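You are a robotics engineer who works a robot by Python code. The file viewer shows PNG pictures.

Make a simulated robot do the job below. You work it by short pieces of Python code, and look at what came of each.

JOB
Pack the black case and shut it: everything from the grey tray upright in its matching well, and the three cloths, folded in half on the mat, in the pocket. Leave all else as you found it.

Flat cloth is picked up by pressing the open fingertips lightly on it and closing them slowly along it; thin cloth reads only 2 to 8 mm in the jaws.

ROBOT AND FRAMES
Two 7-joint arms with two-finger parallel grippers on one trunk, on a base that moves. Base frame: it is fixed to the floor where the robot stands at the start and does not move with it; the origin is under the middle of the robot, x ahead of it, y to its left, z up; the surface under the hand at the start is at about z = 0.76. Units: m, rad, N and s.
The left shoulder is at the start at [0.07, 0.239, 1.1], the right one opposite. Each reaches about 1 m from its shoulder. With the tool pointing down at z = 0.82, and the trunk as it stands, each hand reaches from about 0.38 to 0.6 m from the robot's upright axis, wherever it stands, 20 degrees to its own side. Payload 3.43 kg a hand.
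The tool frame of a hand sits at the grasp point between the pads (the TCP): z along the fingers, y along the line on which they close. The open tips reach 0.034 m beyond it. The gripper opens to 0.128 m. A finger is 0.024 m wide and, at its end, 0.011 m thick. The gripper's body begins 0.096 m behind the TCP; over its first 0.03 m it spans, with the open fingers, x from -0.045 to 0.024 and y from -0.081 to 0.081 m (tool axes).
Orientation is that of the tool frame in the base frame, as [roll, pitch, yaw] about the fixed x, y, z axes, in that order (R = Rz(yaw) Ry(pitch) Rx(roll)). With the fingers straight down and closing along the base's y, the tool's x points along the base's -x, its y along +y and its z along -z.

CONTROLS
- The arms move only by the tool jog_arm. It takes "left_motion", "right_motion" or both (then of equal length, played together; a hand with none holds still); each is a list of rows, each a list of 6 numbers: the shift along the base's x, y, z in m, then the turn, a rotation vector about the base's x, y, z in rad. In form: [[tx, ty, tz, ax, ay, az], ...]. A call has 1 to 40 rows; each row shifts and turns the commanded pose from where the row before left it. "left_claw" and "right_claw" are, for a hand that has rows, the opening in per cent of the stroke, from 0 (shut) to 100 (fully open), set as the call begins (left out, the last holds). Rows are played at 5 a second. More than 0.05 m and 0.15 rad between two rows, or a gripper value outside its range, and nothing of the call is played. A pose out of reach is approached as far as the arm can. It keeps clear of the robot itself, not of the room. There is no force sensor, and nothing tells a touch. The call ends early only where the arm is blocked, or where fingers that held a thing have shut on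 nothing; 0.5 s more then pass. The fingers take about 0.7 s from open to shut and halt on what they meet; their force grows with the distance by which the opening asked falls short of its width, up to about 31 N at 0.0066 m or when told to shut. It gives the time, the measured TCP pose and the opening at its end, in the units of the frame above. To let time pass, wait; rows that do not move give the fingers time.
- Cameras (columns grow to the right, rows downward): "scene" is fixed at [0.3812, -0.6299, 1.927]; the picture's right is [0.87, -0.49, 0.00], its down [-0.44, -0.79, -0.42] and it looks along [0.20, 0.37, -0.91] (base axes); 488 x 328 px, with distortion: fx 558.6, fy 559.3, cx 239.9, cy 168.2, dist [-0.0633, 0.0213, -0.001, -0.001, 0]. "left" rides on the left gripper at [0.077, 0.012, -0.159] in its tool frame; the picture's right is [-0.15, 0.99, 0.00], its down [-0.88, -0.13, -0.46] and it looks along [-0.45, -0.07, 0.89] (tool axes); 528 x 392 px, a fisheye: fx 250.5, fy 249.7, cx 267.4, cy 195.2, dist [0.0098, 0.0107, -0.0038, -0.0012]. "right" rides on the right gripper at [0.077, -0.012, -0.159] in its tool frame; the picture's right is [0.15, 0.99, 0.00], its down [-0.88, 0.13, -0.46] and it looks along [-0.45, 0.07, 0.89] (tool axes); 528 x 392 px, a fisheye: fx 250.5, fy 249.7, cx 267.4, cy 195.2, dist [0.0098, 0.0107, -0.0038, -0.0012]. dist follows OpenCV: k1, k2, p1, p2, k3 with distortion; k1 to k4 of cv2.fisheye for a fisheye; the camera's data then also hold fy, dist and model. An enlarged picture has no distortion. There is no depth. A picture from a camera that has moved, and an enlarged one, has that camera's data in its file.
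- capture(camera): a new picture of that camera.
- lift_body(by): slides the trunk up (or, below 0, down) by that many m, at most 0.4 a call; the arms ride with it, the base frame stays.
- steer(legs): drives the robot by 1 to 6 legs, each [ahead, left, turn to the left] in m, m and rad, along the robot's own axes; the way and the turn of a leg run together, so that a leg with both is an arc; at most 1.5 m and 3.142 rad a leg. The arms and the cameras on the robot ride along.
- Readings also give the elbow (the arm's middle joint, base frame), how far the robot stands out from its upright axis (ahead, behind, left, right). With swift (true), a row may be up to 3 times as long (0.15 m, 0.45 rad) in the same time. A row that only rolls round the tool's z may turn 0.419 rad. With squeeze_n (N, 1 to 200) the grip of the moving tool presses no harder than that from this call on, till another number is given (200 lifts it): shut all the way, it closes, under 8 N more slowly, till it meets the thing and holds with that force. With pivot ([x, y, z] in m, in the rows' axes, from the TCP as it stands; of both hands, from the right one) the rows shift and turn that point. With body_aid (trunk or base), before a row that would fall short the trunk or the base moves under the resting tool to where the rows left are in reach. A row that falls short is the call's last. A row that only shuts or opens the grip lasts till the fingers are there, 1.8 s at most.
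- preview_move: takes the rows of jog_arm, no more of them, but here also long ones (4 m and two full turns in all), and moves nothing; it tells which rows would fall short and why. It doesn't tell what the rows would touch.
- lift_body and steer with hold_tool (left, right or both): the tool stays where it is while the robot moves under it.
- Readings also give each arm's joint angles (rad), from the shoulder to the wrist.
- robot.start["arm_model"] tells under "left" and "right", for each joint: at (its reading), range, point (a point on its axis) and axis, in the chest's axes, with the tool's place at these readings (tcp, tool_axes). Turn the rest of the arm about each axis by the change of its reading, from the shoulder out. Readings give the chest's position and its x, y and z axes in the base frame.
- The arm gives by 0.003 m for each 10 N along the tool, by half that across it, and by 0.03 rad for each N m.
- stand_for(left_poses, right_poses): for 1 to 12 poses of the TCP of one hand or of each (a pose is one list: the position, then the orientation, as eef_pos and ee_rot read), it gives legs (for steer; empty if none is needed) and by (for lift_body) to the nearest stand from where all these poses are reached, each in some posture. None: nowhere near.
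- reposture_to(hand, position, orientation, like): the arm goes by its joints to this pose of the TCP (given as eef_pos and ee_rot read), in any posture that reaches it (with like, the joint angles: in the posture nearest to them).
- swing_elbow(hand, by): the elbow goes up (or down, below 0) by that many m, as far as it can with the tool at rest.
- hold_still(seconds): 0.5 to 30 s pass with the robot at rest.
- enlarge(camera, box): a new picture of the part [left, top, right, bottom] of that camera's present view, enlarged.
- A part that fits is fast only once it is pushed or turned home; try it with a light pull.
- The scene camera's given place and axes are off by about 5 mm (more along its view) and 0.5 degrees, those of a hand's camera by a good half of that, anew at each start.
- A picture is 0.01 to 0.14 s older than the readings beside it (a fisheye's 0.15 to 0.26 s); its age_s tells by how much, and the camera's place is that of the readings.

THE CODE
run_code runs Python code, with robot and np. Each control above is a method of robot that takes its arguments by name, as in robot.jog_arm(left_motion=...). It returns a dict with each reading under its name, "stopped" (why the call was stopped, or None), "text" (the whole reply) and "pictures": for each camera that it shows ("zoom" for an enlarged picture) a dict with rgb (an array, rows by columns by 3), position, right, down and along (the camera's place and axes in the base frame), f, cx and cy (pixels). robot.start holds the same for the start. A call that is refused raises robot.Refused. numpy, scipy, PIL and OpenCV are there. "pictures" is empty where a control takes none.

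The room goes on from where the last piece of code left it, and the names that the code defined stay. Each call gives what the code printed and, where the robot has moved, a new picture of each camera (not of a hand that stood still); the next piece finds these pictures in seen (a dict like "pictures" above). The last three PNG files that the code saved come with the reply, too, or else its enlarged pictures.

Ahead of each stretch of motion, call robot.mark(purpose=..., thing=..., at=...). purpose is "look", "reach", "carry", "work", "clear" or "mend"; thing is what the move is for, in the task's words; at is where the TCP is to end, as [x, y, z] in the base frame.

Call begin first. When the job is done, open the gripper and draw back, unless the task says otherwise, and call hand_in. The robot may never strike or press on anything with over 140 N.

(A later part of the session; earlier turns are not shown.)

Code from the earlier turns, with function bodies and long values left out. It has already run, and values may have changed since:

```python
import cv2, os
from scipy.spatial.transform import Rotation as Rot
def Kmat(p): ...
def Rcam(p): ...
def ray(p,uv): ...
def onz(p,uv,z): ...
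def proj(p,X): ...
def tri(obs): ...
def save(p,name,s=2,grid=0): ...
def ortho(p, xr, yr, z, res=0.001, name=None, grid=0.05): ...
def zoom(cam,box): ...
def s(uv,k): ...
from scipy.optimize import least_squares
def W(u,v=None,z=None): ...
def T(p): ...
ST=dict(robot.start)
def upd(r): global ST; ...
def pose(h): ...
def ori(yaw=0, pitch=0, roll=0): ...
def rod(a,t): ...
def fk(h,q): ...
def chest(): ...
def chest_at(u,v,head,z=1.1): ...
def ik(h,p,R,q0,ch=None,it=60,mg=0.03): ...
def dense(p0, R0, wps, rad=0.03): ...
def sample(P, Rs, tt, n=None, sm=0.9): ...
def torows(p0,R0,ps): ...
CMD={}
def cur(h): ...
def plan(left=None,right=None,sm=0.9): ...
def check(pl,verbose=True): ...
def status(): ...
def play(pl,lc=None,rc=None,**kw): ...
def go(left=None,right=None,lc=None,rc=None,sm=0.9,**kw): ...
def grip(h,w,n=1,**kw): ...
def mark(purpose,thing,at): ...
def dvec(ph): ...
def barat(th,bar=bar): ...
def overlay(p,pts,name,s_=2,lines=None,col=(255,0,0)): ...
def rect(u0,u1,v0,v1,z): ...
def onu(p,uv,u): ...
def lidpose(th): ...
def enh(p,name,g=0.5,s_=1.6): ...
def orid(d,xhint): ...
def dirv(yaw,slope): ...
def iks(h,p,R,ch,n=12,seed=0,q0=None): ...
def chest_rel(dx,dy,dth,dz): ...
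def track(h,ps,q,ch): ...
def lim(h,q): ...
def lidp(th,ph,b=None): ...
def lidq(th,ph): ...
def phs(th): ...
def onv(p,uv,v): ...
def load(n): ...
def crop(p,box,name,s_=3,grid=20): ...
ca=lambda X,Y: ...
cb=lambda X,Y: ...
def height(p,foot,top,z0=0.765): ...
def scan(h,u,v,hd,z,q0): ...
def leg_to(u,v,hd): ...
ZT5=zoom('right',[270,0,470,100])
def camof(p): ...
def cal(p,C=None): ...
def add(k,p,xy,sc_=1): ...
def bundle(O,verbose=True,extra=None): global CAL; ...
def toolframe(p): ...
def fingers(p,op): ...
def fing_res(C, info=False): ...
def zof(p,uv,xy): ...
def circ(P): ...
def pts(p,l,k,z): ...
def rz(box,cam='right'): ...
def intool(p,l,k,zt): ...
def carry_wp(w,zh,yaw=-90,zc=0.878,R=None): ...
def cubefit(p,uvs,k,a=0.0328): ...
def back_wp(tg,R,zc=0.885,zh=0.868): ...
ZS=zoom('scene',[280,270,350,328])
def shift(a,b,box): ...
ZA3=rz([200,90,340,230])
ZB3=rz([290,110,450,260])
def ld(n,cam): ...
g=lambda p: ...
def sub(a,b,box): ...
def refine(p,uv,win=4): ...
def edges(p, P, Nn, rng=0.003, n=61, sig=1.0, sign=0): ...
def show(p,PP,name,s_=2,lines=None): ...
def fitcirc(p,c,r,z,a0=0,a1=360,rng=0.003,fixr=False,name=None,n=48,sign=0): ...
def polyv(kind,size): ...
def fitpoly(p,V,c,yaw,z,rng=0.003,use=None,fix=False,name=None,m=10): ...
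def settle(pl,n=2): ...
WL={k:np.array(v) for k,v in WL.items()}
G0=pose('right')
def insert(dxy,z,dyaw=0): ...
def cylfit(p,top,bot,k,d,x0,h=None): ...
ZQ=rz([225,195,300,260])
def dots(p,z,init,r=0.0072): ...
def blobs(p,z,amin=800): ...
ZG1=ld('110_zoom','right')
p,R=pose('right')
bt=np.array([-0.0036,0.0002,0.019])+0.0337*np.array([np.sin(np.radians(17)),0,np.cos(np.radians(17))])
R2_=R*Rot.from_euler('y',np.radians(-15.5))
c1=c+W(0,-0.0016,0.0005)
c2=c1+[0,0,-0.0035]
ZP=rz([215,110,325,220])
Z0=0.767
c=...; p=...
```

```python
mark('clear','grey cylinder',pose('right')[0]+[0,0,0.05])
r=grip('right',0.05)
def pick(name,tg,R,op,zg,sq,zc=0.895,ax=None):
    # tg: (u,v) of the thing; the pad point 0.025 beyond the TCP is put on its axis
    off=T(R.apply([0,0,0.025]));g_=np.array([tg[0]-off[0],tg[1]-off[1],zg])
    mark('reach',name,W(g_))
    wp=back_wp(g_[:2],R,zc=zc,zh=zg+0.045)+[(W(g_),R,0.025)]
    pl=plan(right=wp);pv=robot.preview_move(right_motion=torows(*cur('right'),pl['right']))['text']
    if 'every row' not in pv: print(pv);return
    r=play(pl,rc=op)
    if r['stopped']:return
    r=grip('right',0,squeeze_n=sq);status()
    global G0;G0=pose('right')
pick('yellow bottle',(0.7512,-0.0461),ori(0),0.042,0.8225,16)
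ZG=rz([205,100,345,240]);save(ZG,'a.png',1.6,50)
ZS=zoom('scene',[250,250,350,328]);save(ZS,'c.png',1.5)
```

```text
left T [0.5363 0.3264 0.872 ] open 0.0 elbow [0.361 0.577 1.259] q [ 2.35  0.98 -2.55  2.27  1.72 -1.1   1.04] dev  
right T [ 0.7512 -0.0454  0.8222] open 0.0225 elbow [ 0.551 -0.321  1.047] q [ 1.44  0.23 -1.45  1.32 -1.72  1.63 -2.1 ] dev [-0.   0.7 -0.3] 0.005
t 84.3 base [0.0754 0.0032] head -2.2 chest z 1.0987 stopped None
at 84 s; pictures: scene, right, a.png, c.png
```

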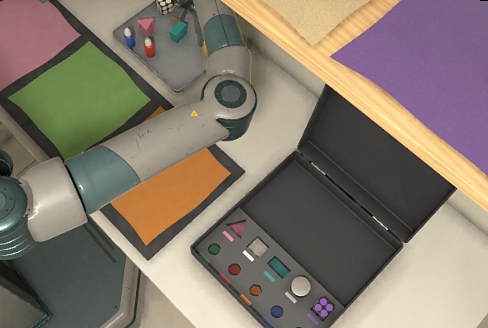

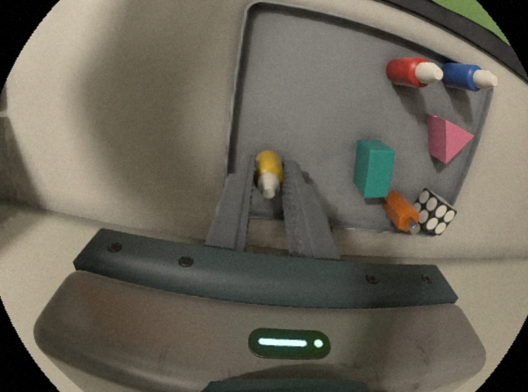

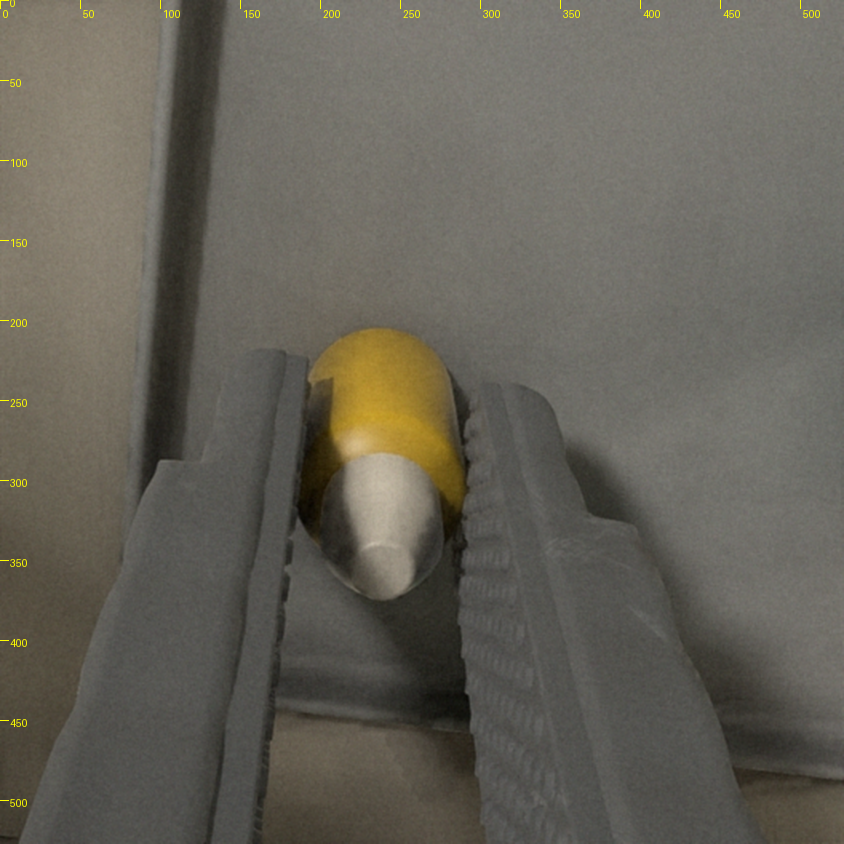

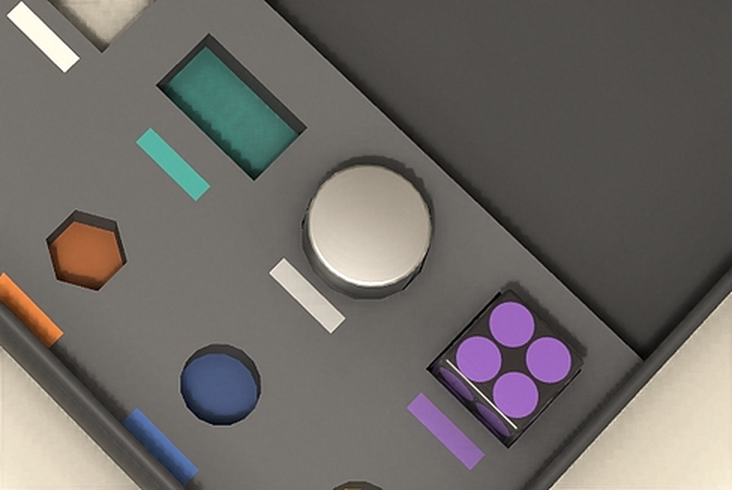

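```python
ZY1=rz([345,105,485,245]);ZY2=rz([375,35,505,175])
def foot_tool(p,l,k,zt,r):
    P=intool(p,l,k,zt);c,r0=circ(P);return least_squares(lambda x:np.linalg.norm(P[:,:2]-x,axis=1)-r,c,x_scale=1e-3).x,r0
print(foot_tool(ZG,[(380,328),(345,337),(415,337),(440,360),(320,360)],1.6,G0[0][2]-Z0-0.001,0.0116),intool(ZG,[(384,571)],1.6,G0[0][2]-0.8285))
WO=np.array([0.0005,0.001])
mark('carry','yellow bottle',W(*WL['yellow'],0.823))
r=play(settle(plan(right=carry_wp(WL['yellow']+WO+[0,-0.0005],0.8425,zc=0.885))));status()
ZP=rz([225,120,315,210]);ZP2=rz([200,0,400,200]);save(ZP,'a.png',2,50);save(ZY1,'b.png',2,50)
```

```text
(array([-0.0003, -0.0001]), np.float64(0.011339857815253339)) [[-0.0008  0.0003 -0.0063]]
left T [0.5361 0.3247 0.8727] open 0.0 elbow [0.362 0.577 1.258] q [ 2.34  0.98 -2.55  2.26  1.72 -1.1   1.04] dev  
right T [ 0.3997 -0.6818  0.8418] open 0.0225 elbow [ 0.062 -0.664  1.118] q [ 1.33  1.78 -1.44  1.86 -1.55  1.45 -1.52] dev [-0.2  0.9 -0.7] 0.003
t 89.7 base [0.0754 0.0032] head -2.2 chest z 1.1001 stopped None
at 90 s; pictures: scene, right, a.png, b.png
```

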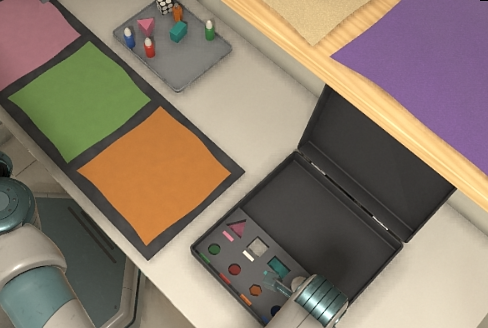

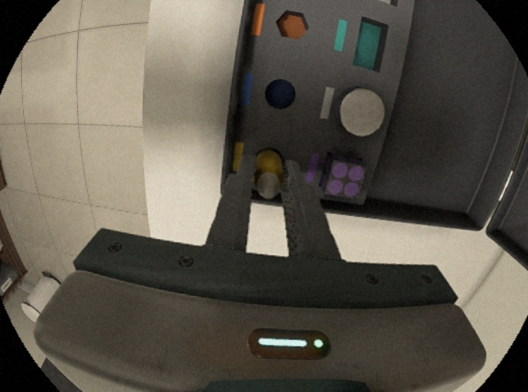

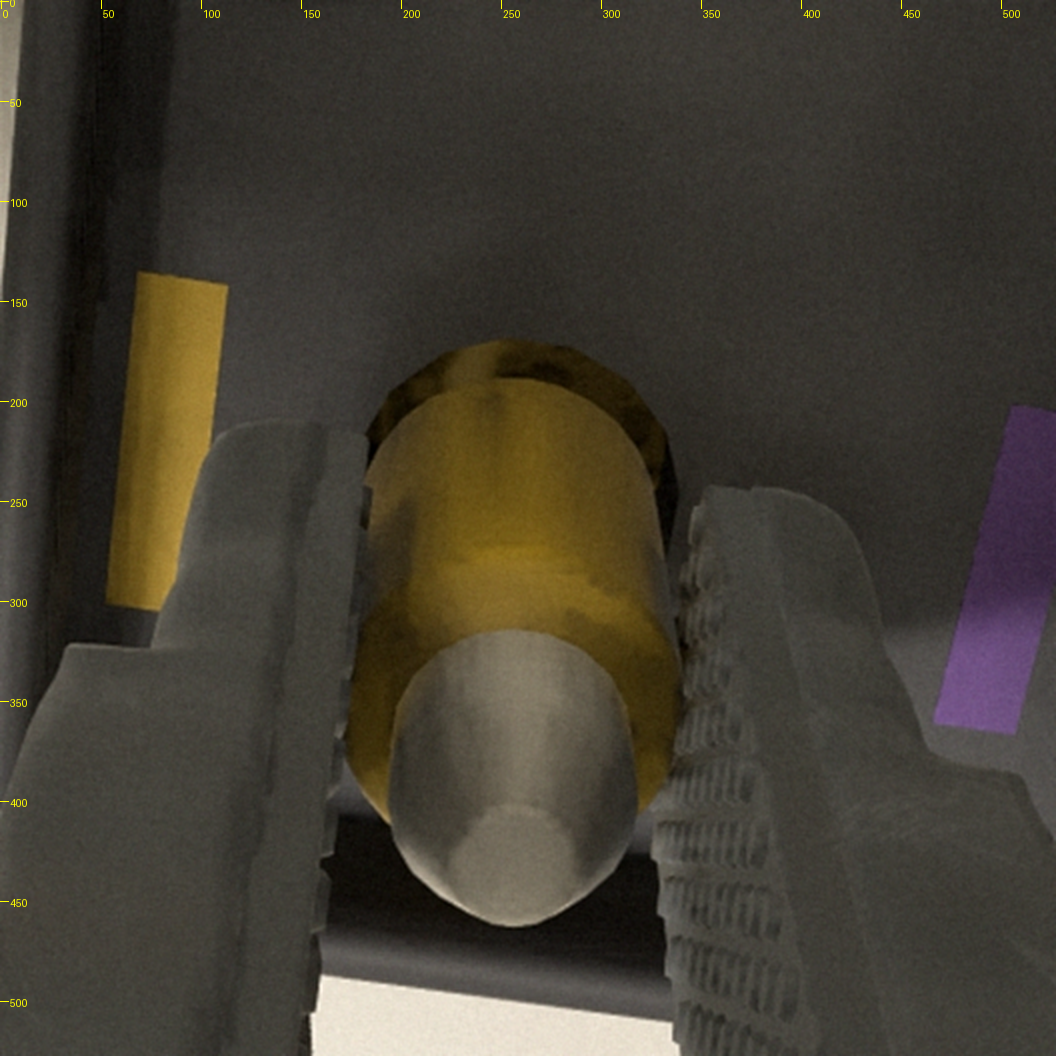

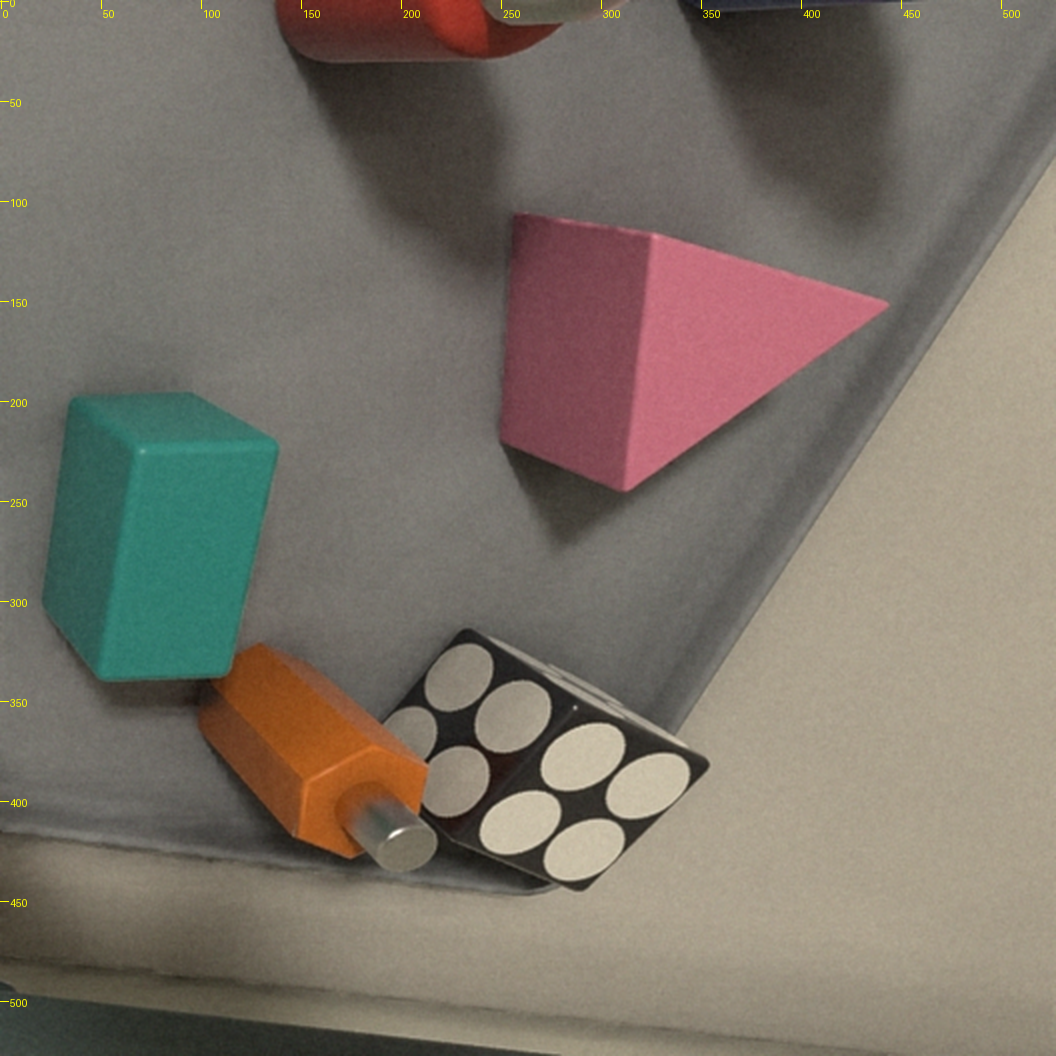

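```python
for k,a,b in [('pink0b',(480,323),(514,212)),('pink0',(548,367),(654,234)),('pink1',(750,419),(890,303)),('pink2',(558,562),(625,492)),('wNR',(555,775),(583,756)),('wNL',(615,799),(648,785)),('wFR',(511,830),(520,822)),('wFL',(569,852),(584,850)),('wb',(485,656),(467,626))]:
    X,e=tri([(cal(ZB3),s(a,2)),(cal(ZY1),s(b,2))]);print(k,T(X),np.round(e,4))
def measure_round(name,r_item,r_well,hz):
    tp,tR=toolframe(ZP);zb=tp[2]-hz;c0=T(tp+tR@[0,0,hz])
    ft=fitcirc(ZP,c0,r_item,zb+0.0007,25,155,rng=0.0016,fixr=True,name='a.png')
    wl=fitcirc(ZP,WL[name]+WO,r_well,0.7835,25,155,rng=0.0013,fixr=True,name='b.png')
    print('foot z %.4f'%zb,ft,'well',wl,'delta mm',((wl[0]-ft[0])*1000).round(2),'well-WL',((wl[0]-WL[name])*1000).round(2));return wl[0]-ft[0]
d=measure_round('yellow',0.0115,0.0132,G0[0][2]-Z0)
print(fitcirc(ZP2,WL['blue']+WO,0.0132,0.7835,rng=0.002))
```

```text
pink0b [0.6731 0.0989 0.7646] [0. 0.]
pink0 [0.6731 0.0986 0.7963] [0.0001 0.0001]
pink1 [0.6771 0.1408 0.796 ] [0.0001 0.0001]
pink2 [0.7117 0.1163 0.796 ] [0.0001 0.0001]
wNR [0.7601 0.1341 0.7984] [0.0001 0.0001]
wNL [0.7645 0.15   0.798 ] [0.0002 0.0002]
wFR [0.776  0.1302 0.7981] [0.0002 0.0002]
wFL [0.7801 0.1457 0.798 ] [0.0001 0.0001]
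wb [0.7497 0.1286 0.7652] [0.0002 0.0002]
foot z 0.7861 (array([ 0.4001, -0.6816]), np.float64(0.023), 0.08) well (array([ 0.4005, -0.6812]), np.float64(0.0264), 0.06) delta mm [0.41 0.34] well-WL [1.14 1.97]
(array([ 0.4008, -0.6192]), np.float64(0.02628), 0.08)
at 90 s; pictures: a.png, b.png
```

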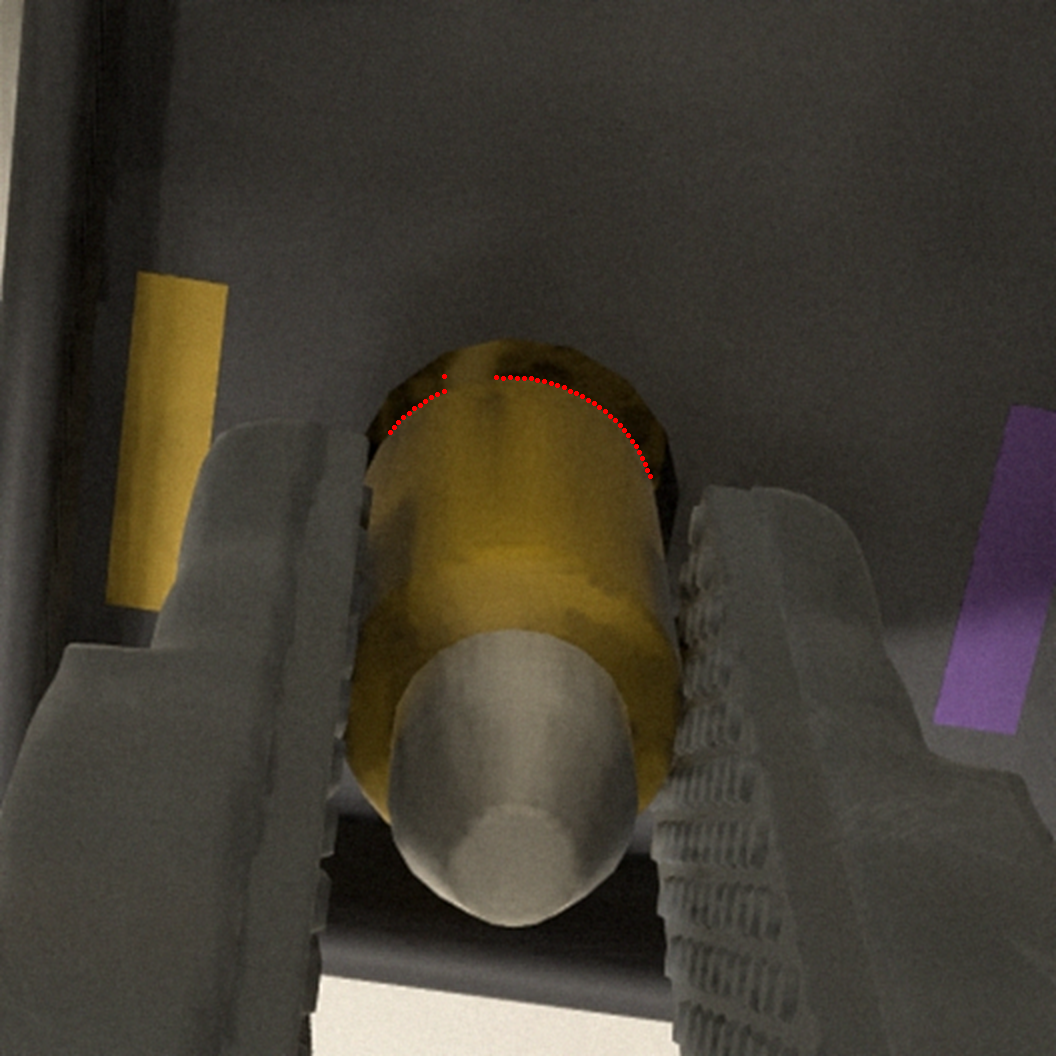

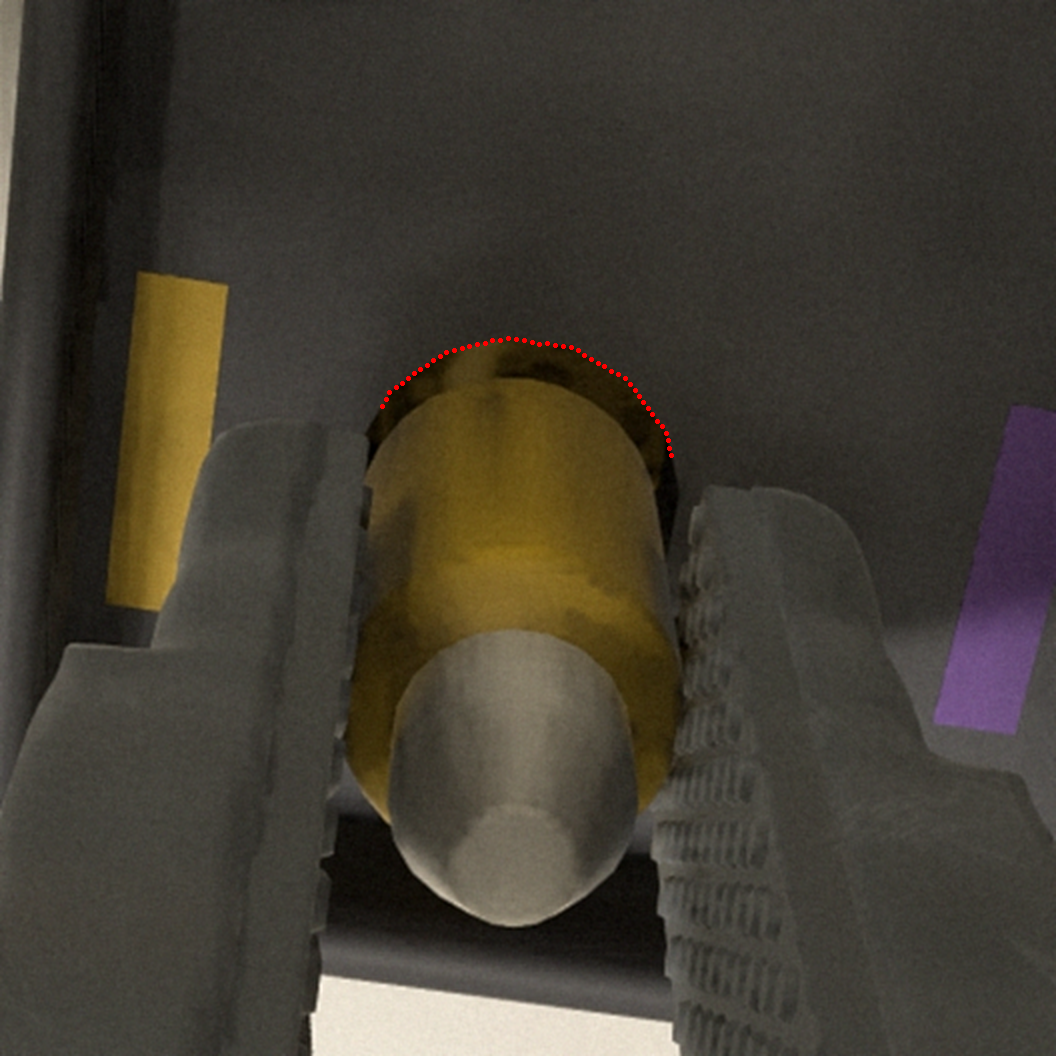

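```python
Z0=0.7657
insert((0.0003,0.0004),0.8232)
ZP=rz([225,120,315,210]);save(ZP,'a.png',1.2,50)
```

```text
left T [0.5361 0.3247 0.8727] open 0.0 elbow [0.362 0.577 1.258] q [ 2.34  0.98 -2.55  2.26  1.72 -1.1   1.04] dev  
right T [ 0.3997 -0.6813  0.8231] open 0.0225 elbow [ 0.065 -0.664  1.118] q [ 1.31  1.77 -1.48  1.86 -1.57  1.4  -1.52] dev [-0.5  1.  -0.1] 0.003
t 91.0 base [0.0754 0.0032] head -2.2 chest z 1.1001 stopped None
at 91 s; pictures: scene, right, a.png
```

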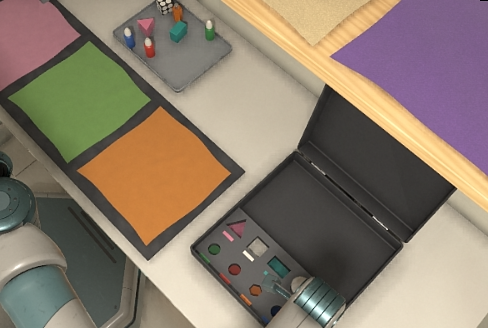

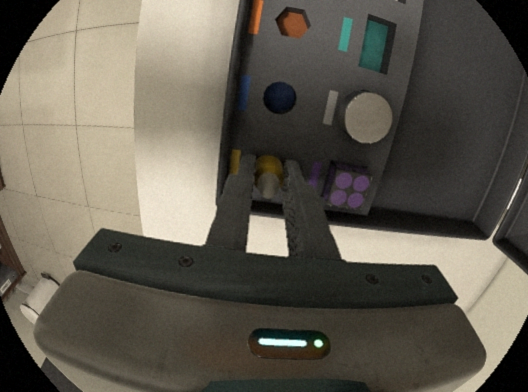

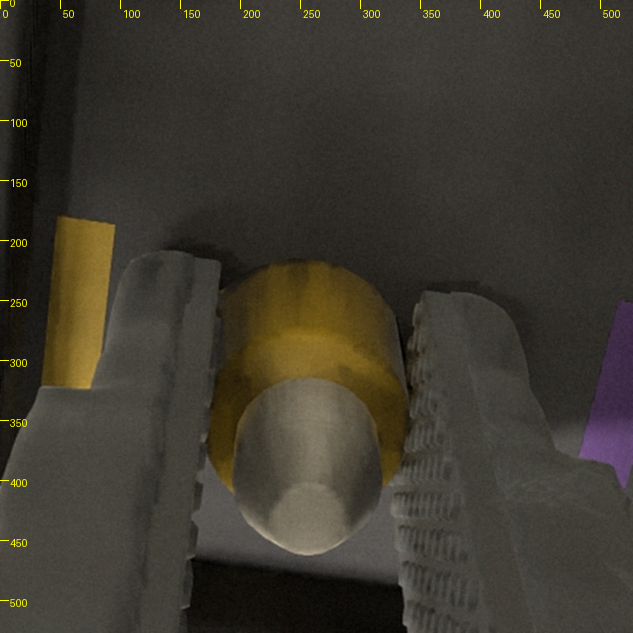

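```python
WO=np.array([0.0009,0.0015])
def release(name,op):
    mark('clear',name,pose('right')[0]+[0,0,0.05]);return grip('right',op)
def carry(name,k,R=None,off=(0,0),bottom=0.7868,zc=0.897):
    R=ori(-90) if R is None else R
    hz=G0[0][2]-Z0;o=T(R.apply([0,0,0.025]))[:2];tg=WL[k]+WO+np.array(off)-o
    mark('carry',name,W(*tg,G0[0][2]+0.001))
    pl=settle(plan(right=carry_wp(tg,bottom+hz,zc=zc,R=R)));pv=robot.preview_move(right_motion=torows(*cur('right'),pl['right']))['text']
    if 'every row' not in pv: print(pv);return
    play(pl);status()
    global ZP,ZP2;ZP=rz([225,120,315,210]);ZP2=rz([170,20,390,240])
release('yellow bottle',0.035)
pick('blue bottle',(0.6280,0.1140),ori(0),0.036,0.8225,16)
if 0.02<ST['right_opening']<0.026:
    carry('blue bottle','blue',off=(0,-0.0005))
    d=measure_round('blue',0.0115,0.0132,G0[0][2]-Z0)
```

```text
left T [0.5363 0.3264 0.872 ] open 0.0 elbow [0.36  0.577 1.257] q [ 2.36  0.98 -2.54  2.26  1.72 -1.1   1.04] dev  
right T [0.6278 0.114  0.8226] open 0.0225 elbow [ 0.559 -0.22   1.055] q [ 1.47 -0.01 -1.54  1.51 -1.68  1.6  -1.66] dev [-0.2 -0.   0.1] 0.003
t 98.7 base [0.0754 0.0032] head -2.2 chest z 1.0968 stopped None
left T [0.5361 0.3248 0.8726] open 0.0 elbow [0.362 0.577 1.258] q [ 2.35  0.98 -2.55  2.26  1.72 -1.1   1.03] dev  
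right T [ 0.4005 -0.6204  0.8431] open 0.0225 elbow [ 0.063 -0.664  1.111] q [ 1.4   1.77 -1.49  2.04 -1.58  1.48 -1.35] dev [ 0.  -0.  -0.6] 0.003
t 104.3 base [0.0754 0.0032] head -2.2 chest z 1.0992 stopped None
foot z 0.7857 (array([ 0.4013, -0.6202]), np.float64(0.023), 0.08) well (array([ 0.4003, -0.6197]), np.float64(0.0264), 0.07) delta mm [-1.03  0.55] well-WL [0.71 1.73]
at 104 s; pictures: scene, right, a.png, b.png
```

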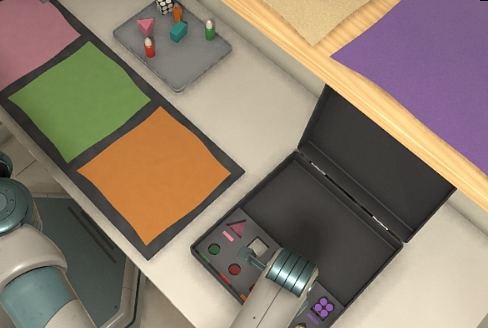

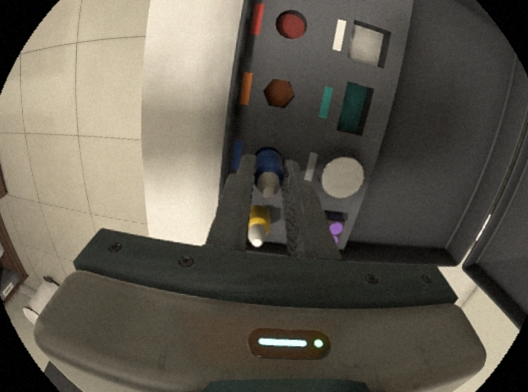

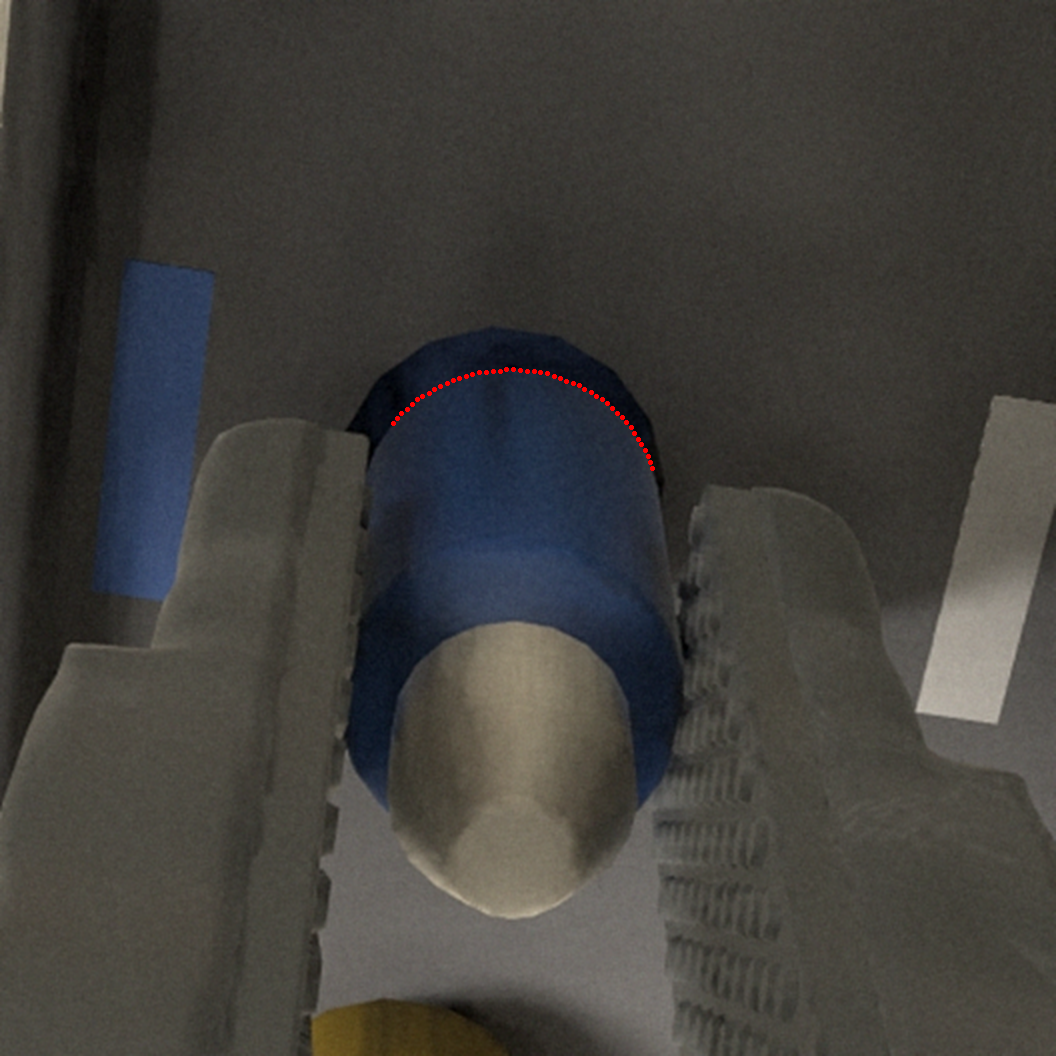

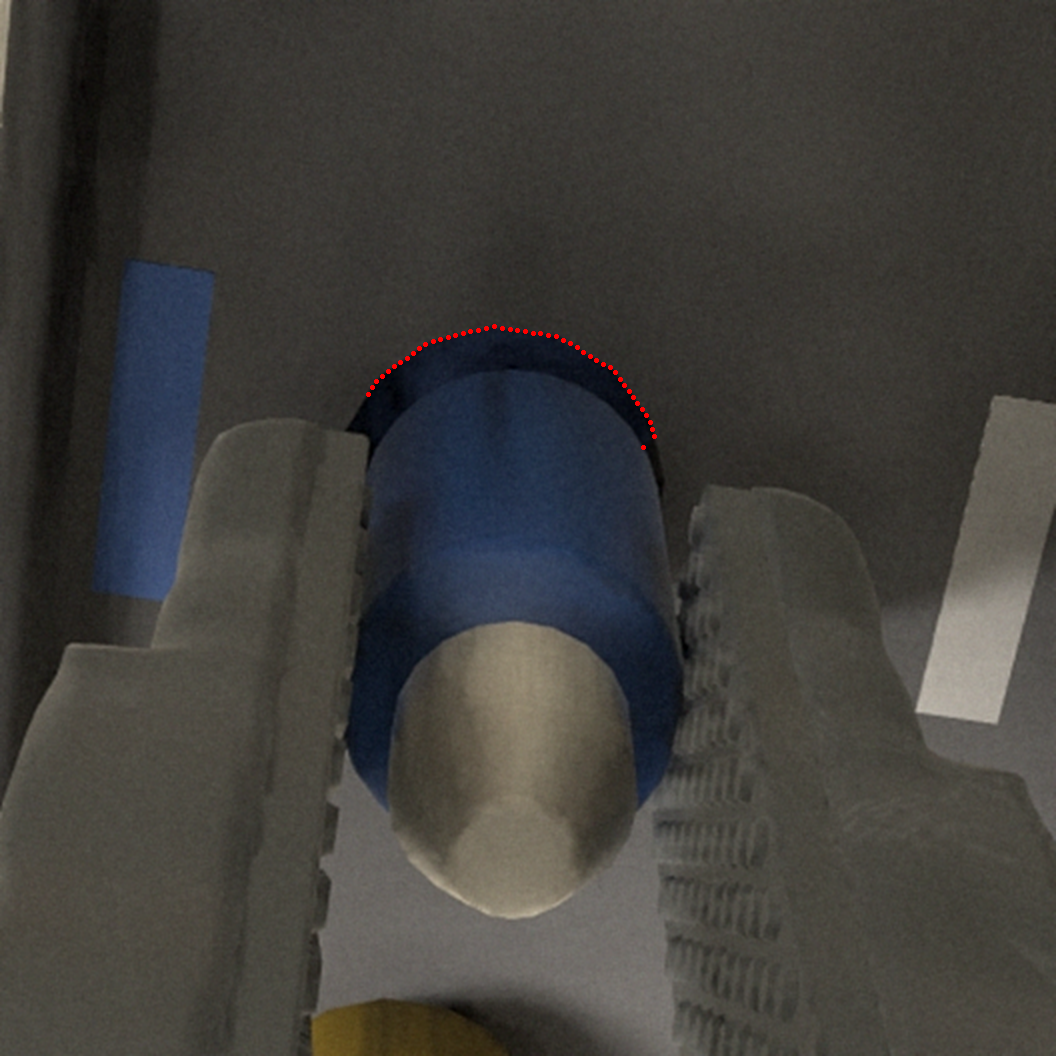

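```python
def seated():
    p,R=pose('right');dv=p-CMD['right'][0];return abs(dv[2])<0.0018 and np.linalg.norm(dv[:2])<0.002
insert((-0.001,0.0001),0.8232)
ZI=rz([225,120,315,210]);save(ZI,'c.png',1.0,50)
WO=np.array([0.0004,0.0015])
if seated():
    release('blue bottle',0.035)
    pick('red bottle',(0.6445,0.055),ori(0),0.036,0.8225,16)
    if 0.02<ST['right_opening']<0.026:
        carry('red bottle','red',off=(0,-0.0005))
        d=measure_round('red',0.0115,0.0132,G0[0][2]-Z0)
```

```text
left T [0.5361 0.3248 0.8726] open 0.0 elbow [0.362 0.577 1.258] q [ 2.35  0.98 -2.55  2.26  1.72 -1.1   1.03] dev  
right T [ 0.3993 -0.6199  0.8233] open 0.0225 elbow [ 0.066 -0.664  1.112] q [ 1.37  1.77 -1.52  2.04 -1.6   1.42 -1.34] dev [-0.2  0.4  0.1] 0.003
t 105.7 base [0.0754 0.0032] head -2.2 chest z 1.0992 stopped None
left T [0.5362 0.3263 0.872 ] open 0.0 elbow [0.362 0.577 1.26 ] q [ 2.35  0.98 -2.55  2.26  1.72 -1.09  1.04] dev  
right T [0.6443 0.0552 0.8224] open 0.0225 elbow [ 0.557 -0.274  1.05 ] q [ 1.45  0.12 -1.51  1.58 -1.69  1.61 -1.72] dev [-0.2  0.2 -0.1] 0.007
t 112.7 base [0.0754 0.0032] head -2.2 chest z 1.0997 stopped None
left T [0.5362 0.325  0.8725] open 0.0 elbow [0.362 0.577 1.258] q [ 2.35  0.98 -2.55  2.26  1.72 -1.1   1.03] dev  
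right T [ 0.4001 -0.4964  0.8429] open 0.0225 elbow [ 0.108 -0.669  1.105] q [ 1.36  1.67 -1.44  2.34 -1.61  1.5  -0.94] dev [-0.5  0.1 -0.6] 0.003
t 117.9 base [0.0754 0.0032] head -2.2 chest z 1.0984 stopped None
foot z 0.7857 (array([ 0.4005, -0.4964]), np.float64(0.023), 0.07) well (array([ 0.4009, -0.4964]), np.float64(0.0264), 0.06) delta mm [0.43 0.04] well-WL [0.75 1.15]
at 118 s; pictures: scene, right, c.png, a.png, b.png
```

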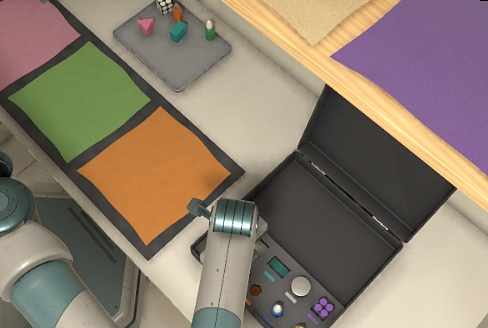

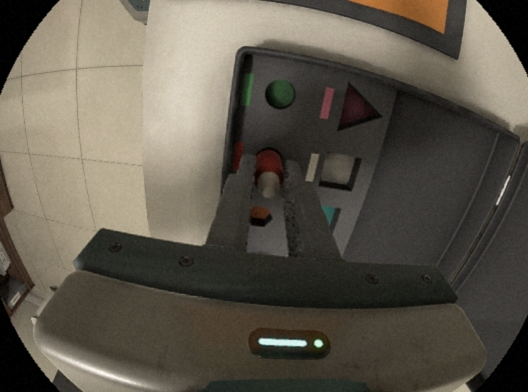

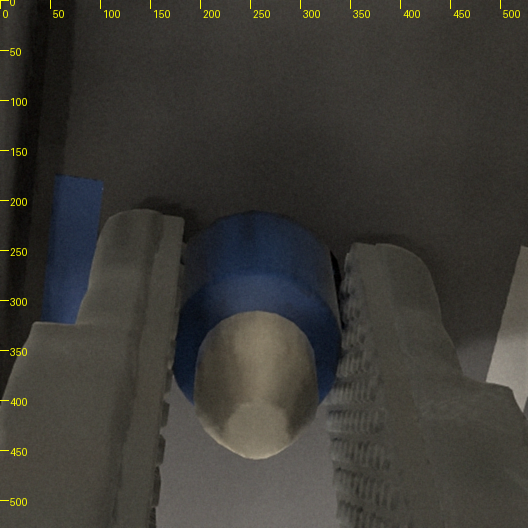

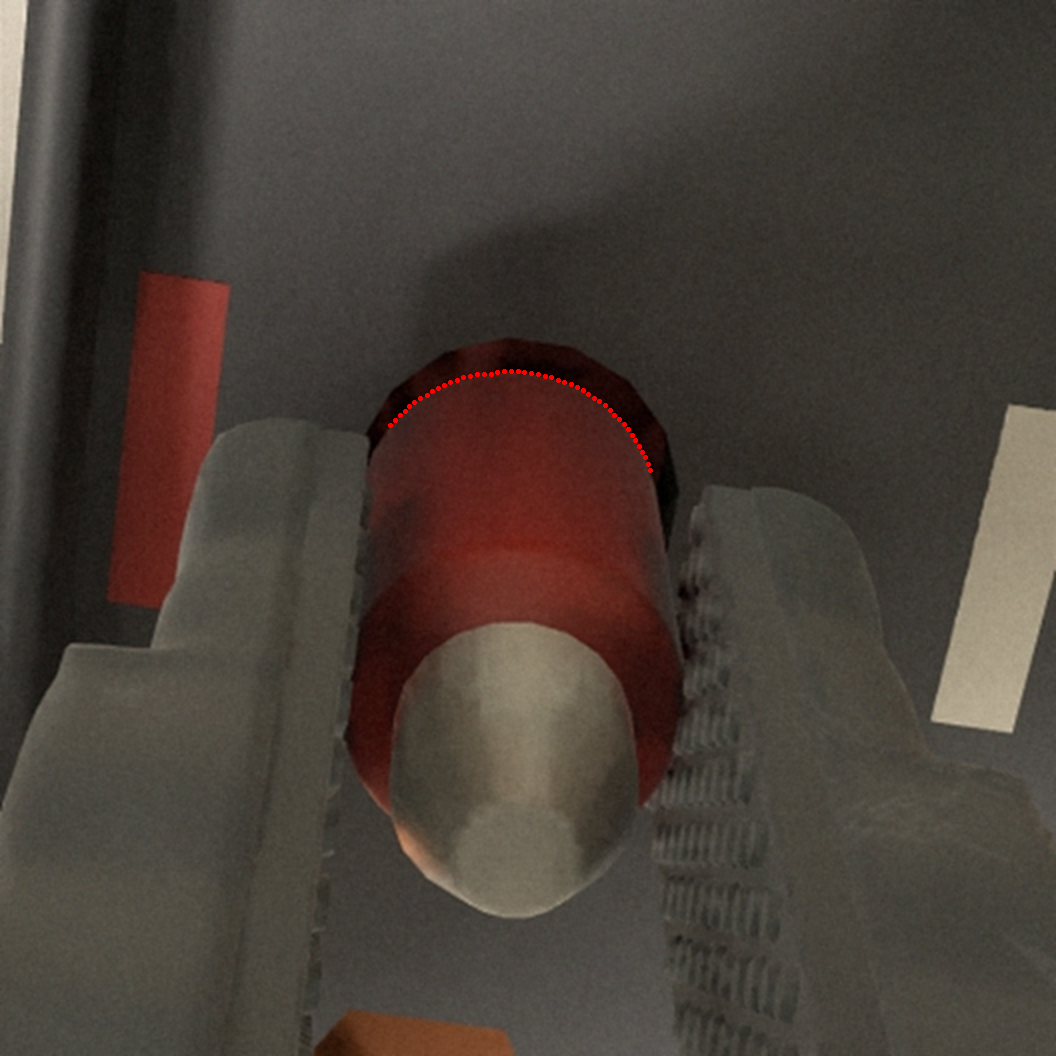

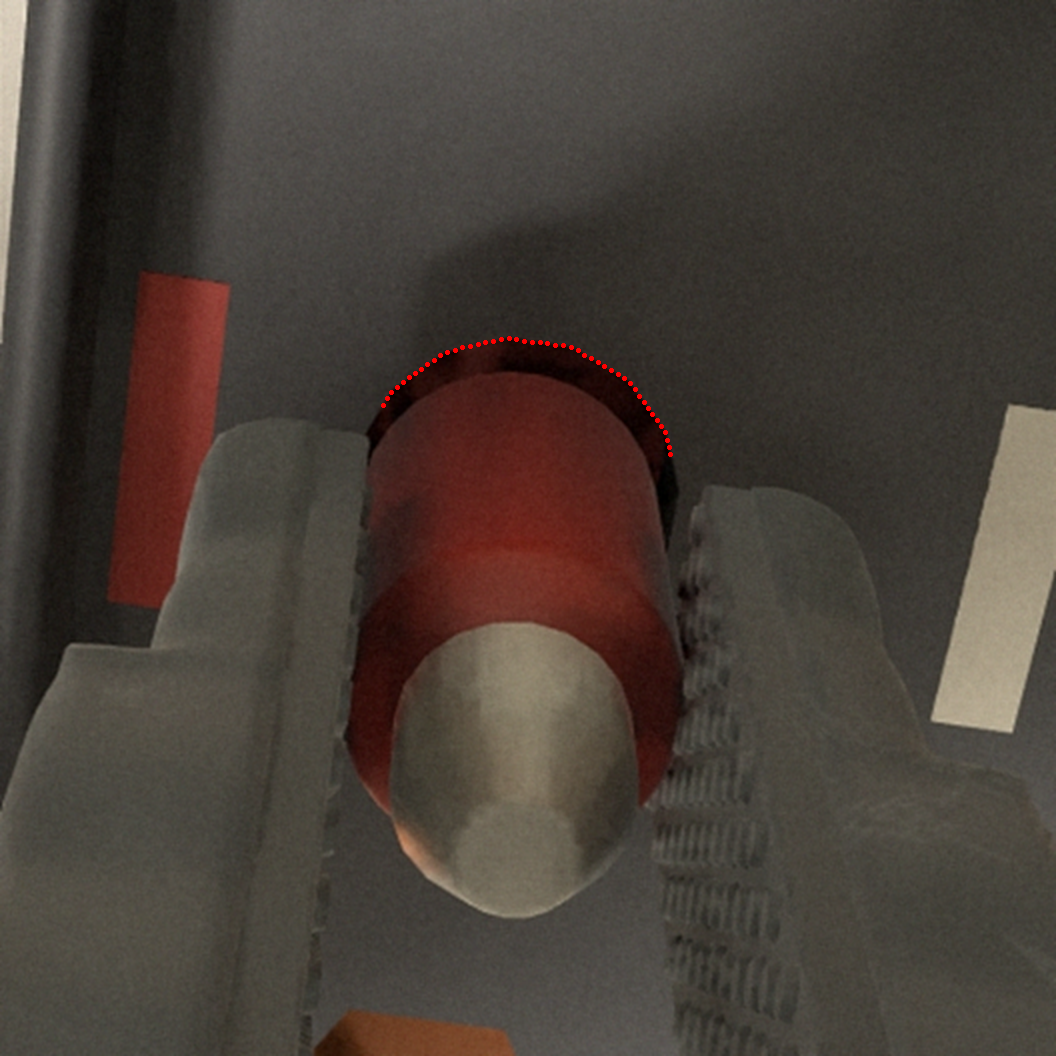

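```python
Rg=ori(0,4);Rgp=Rot.from_euler('z',-np.pi/2)*Rg
q=ST['right_joint angles']
for z_ in(0.897,0.845,0.823):
    q,e,P=ik('right',W(0.401,-0.4325,z_),Rgp,q,mg=0.0);print(q.round(2),e)
insert((0.0002,-0.0003),0.8232)
ZI=rz([225,120,315,210]);save(ZI,'c.png',1.0,50)
if seated() and q[3]<2.49:
    release('red bottle',0.035)
    pick('green bottle',(0.7885,-0.0126),Rg,0.036,0.8232,16)
    if 0.02<ST['right_opening']<0.026:
        carry('green bottle','green',R=Rgp,off=(0,-0.0005))
        def measure_round(name,r_item,r_well,hz):
            tp,tR=toolframe(ZP);zb=tp[2]-hz;c0=T(tp+tR@[0,0,0.025])
            ft=fitcirc(ZP,c0,r_item,zb+0.0007,25,155,rng=0.0016,fixr=True,name='a.png')
            wl=fitcirc(ZP,WL[name]+WO,r_well,0.7835,25,155,rng=0.0013,fixr=True,name='b.png')
            print('foot z %.4f'%zb,ft,'well',wl,'delta mm',((wl[0]-ft[0])*1000).round(2),'well-WL',((wl[0]-WL[name])*1000).round(2));return wl[0]-ft[0]
        d=measure_round('green',0.0115,0.0132,G0[0][2]-Z0)
```

```text
[ 1.45  1.51 -1.32  2.47 -1.52  1.71 -0.65] 5.185358347048226e-06
[ 1.35  1.51 -1.41  2.47 -1.67  1.6  -0.64] 2.977945187404808e-05
[ 1.31  1.51 -1.45  2.47 -1.73  1.55 -0.64] 4.47066737586887e-06
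left T [0.5362 0.325  0.8725] open 0.0 elbow [0.362 0.577 1.258] q [ 2.35  0.98 -2.55  2.26  1.72 -1.1   1.03] dev  
right T [ 0.4003 -0.4969  0.8236] open 0.0225 elbow [ 0.111 -0.669  1.104] q [ 1.33  1.66 -1.47  2.33 -1.65  1.45 -0.93] dev [-0.5 -0.1  0.4] 0.004
t 119.1 base [0.0754 0.0032] head -2.2 chest z 1.0984 stopped None
left T [0.5361 0.3263 0.8721] open 0.0 elbow [0.361 0.577 1.26 ] q [ 2.35  0.98 -2.55  2.27  1.72 -1.09  1.04] dev  
right T [ 0.7857 -0.0132  0.8231] open 0.0225 elbow [ 0.558 -0.283  1.06 ] q [ 1.47  0.14 -1.5   1.19 -1.74  1.54 -2.13] dev [-1.1 -0.6 -0.1] 0.004
t 126.1 base [0.0754 0.0032] head -2.2 chest z 1.1 stopped None
left T [0.5361 0.3251 0.8725] open 0.0 elbow [0.362 0.577 1.259] q [ 2.35  0.98 -2.55  2.26  1.72 -1.09  1.03] dev  
right T [ 0.3999 -0.4321  0.8441] open 0.0225 elbow [ 0.173 -0.667  1.093] q [ 1.36  1.52 -1.42  2.49 -1.67  1.6  -0.63] dev [-0.9  0.6 -0.1] 0.002
t 131.3 base [0.0754 0.0032] head -2.2 chest z 1.0995 stopped None
foot z 0.7861 (array([ 0.4007, -0.4344]), np.float64(0.023), 0.1) well (array([ 0.401, -0.434]), np.float64(0.0264), 0.07) delta mm [0.35 0.42] well-WL [0.6  1.41]
at 131 s; pictures: scene, right, c.png, a.png, b.png
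```

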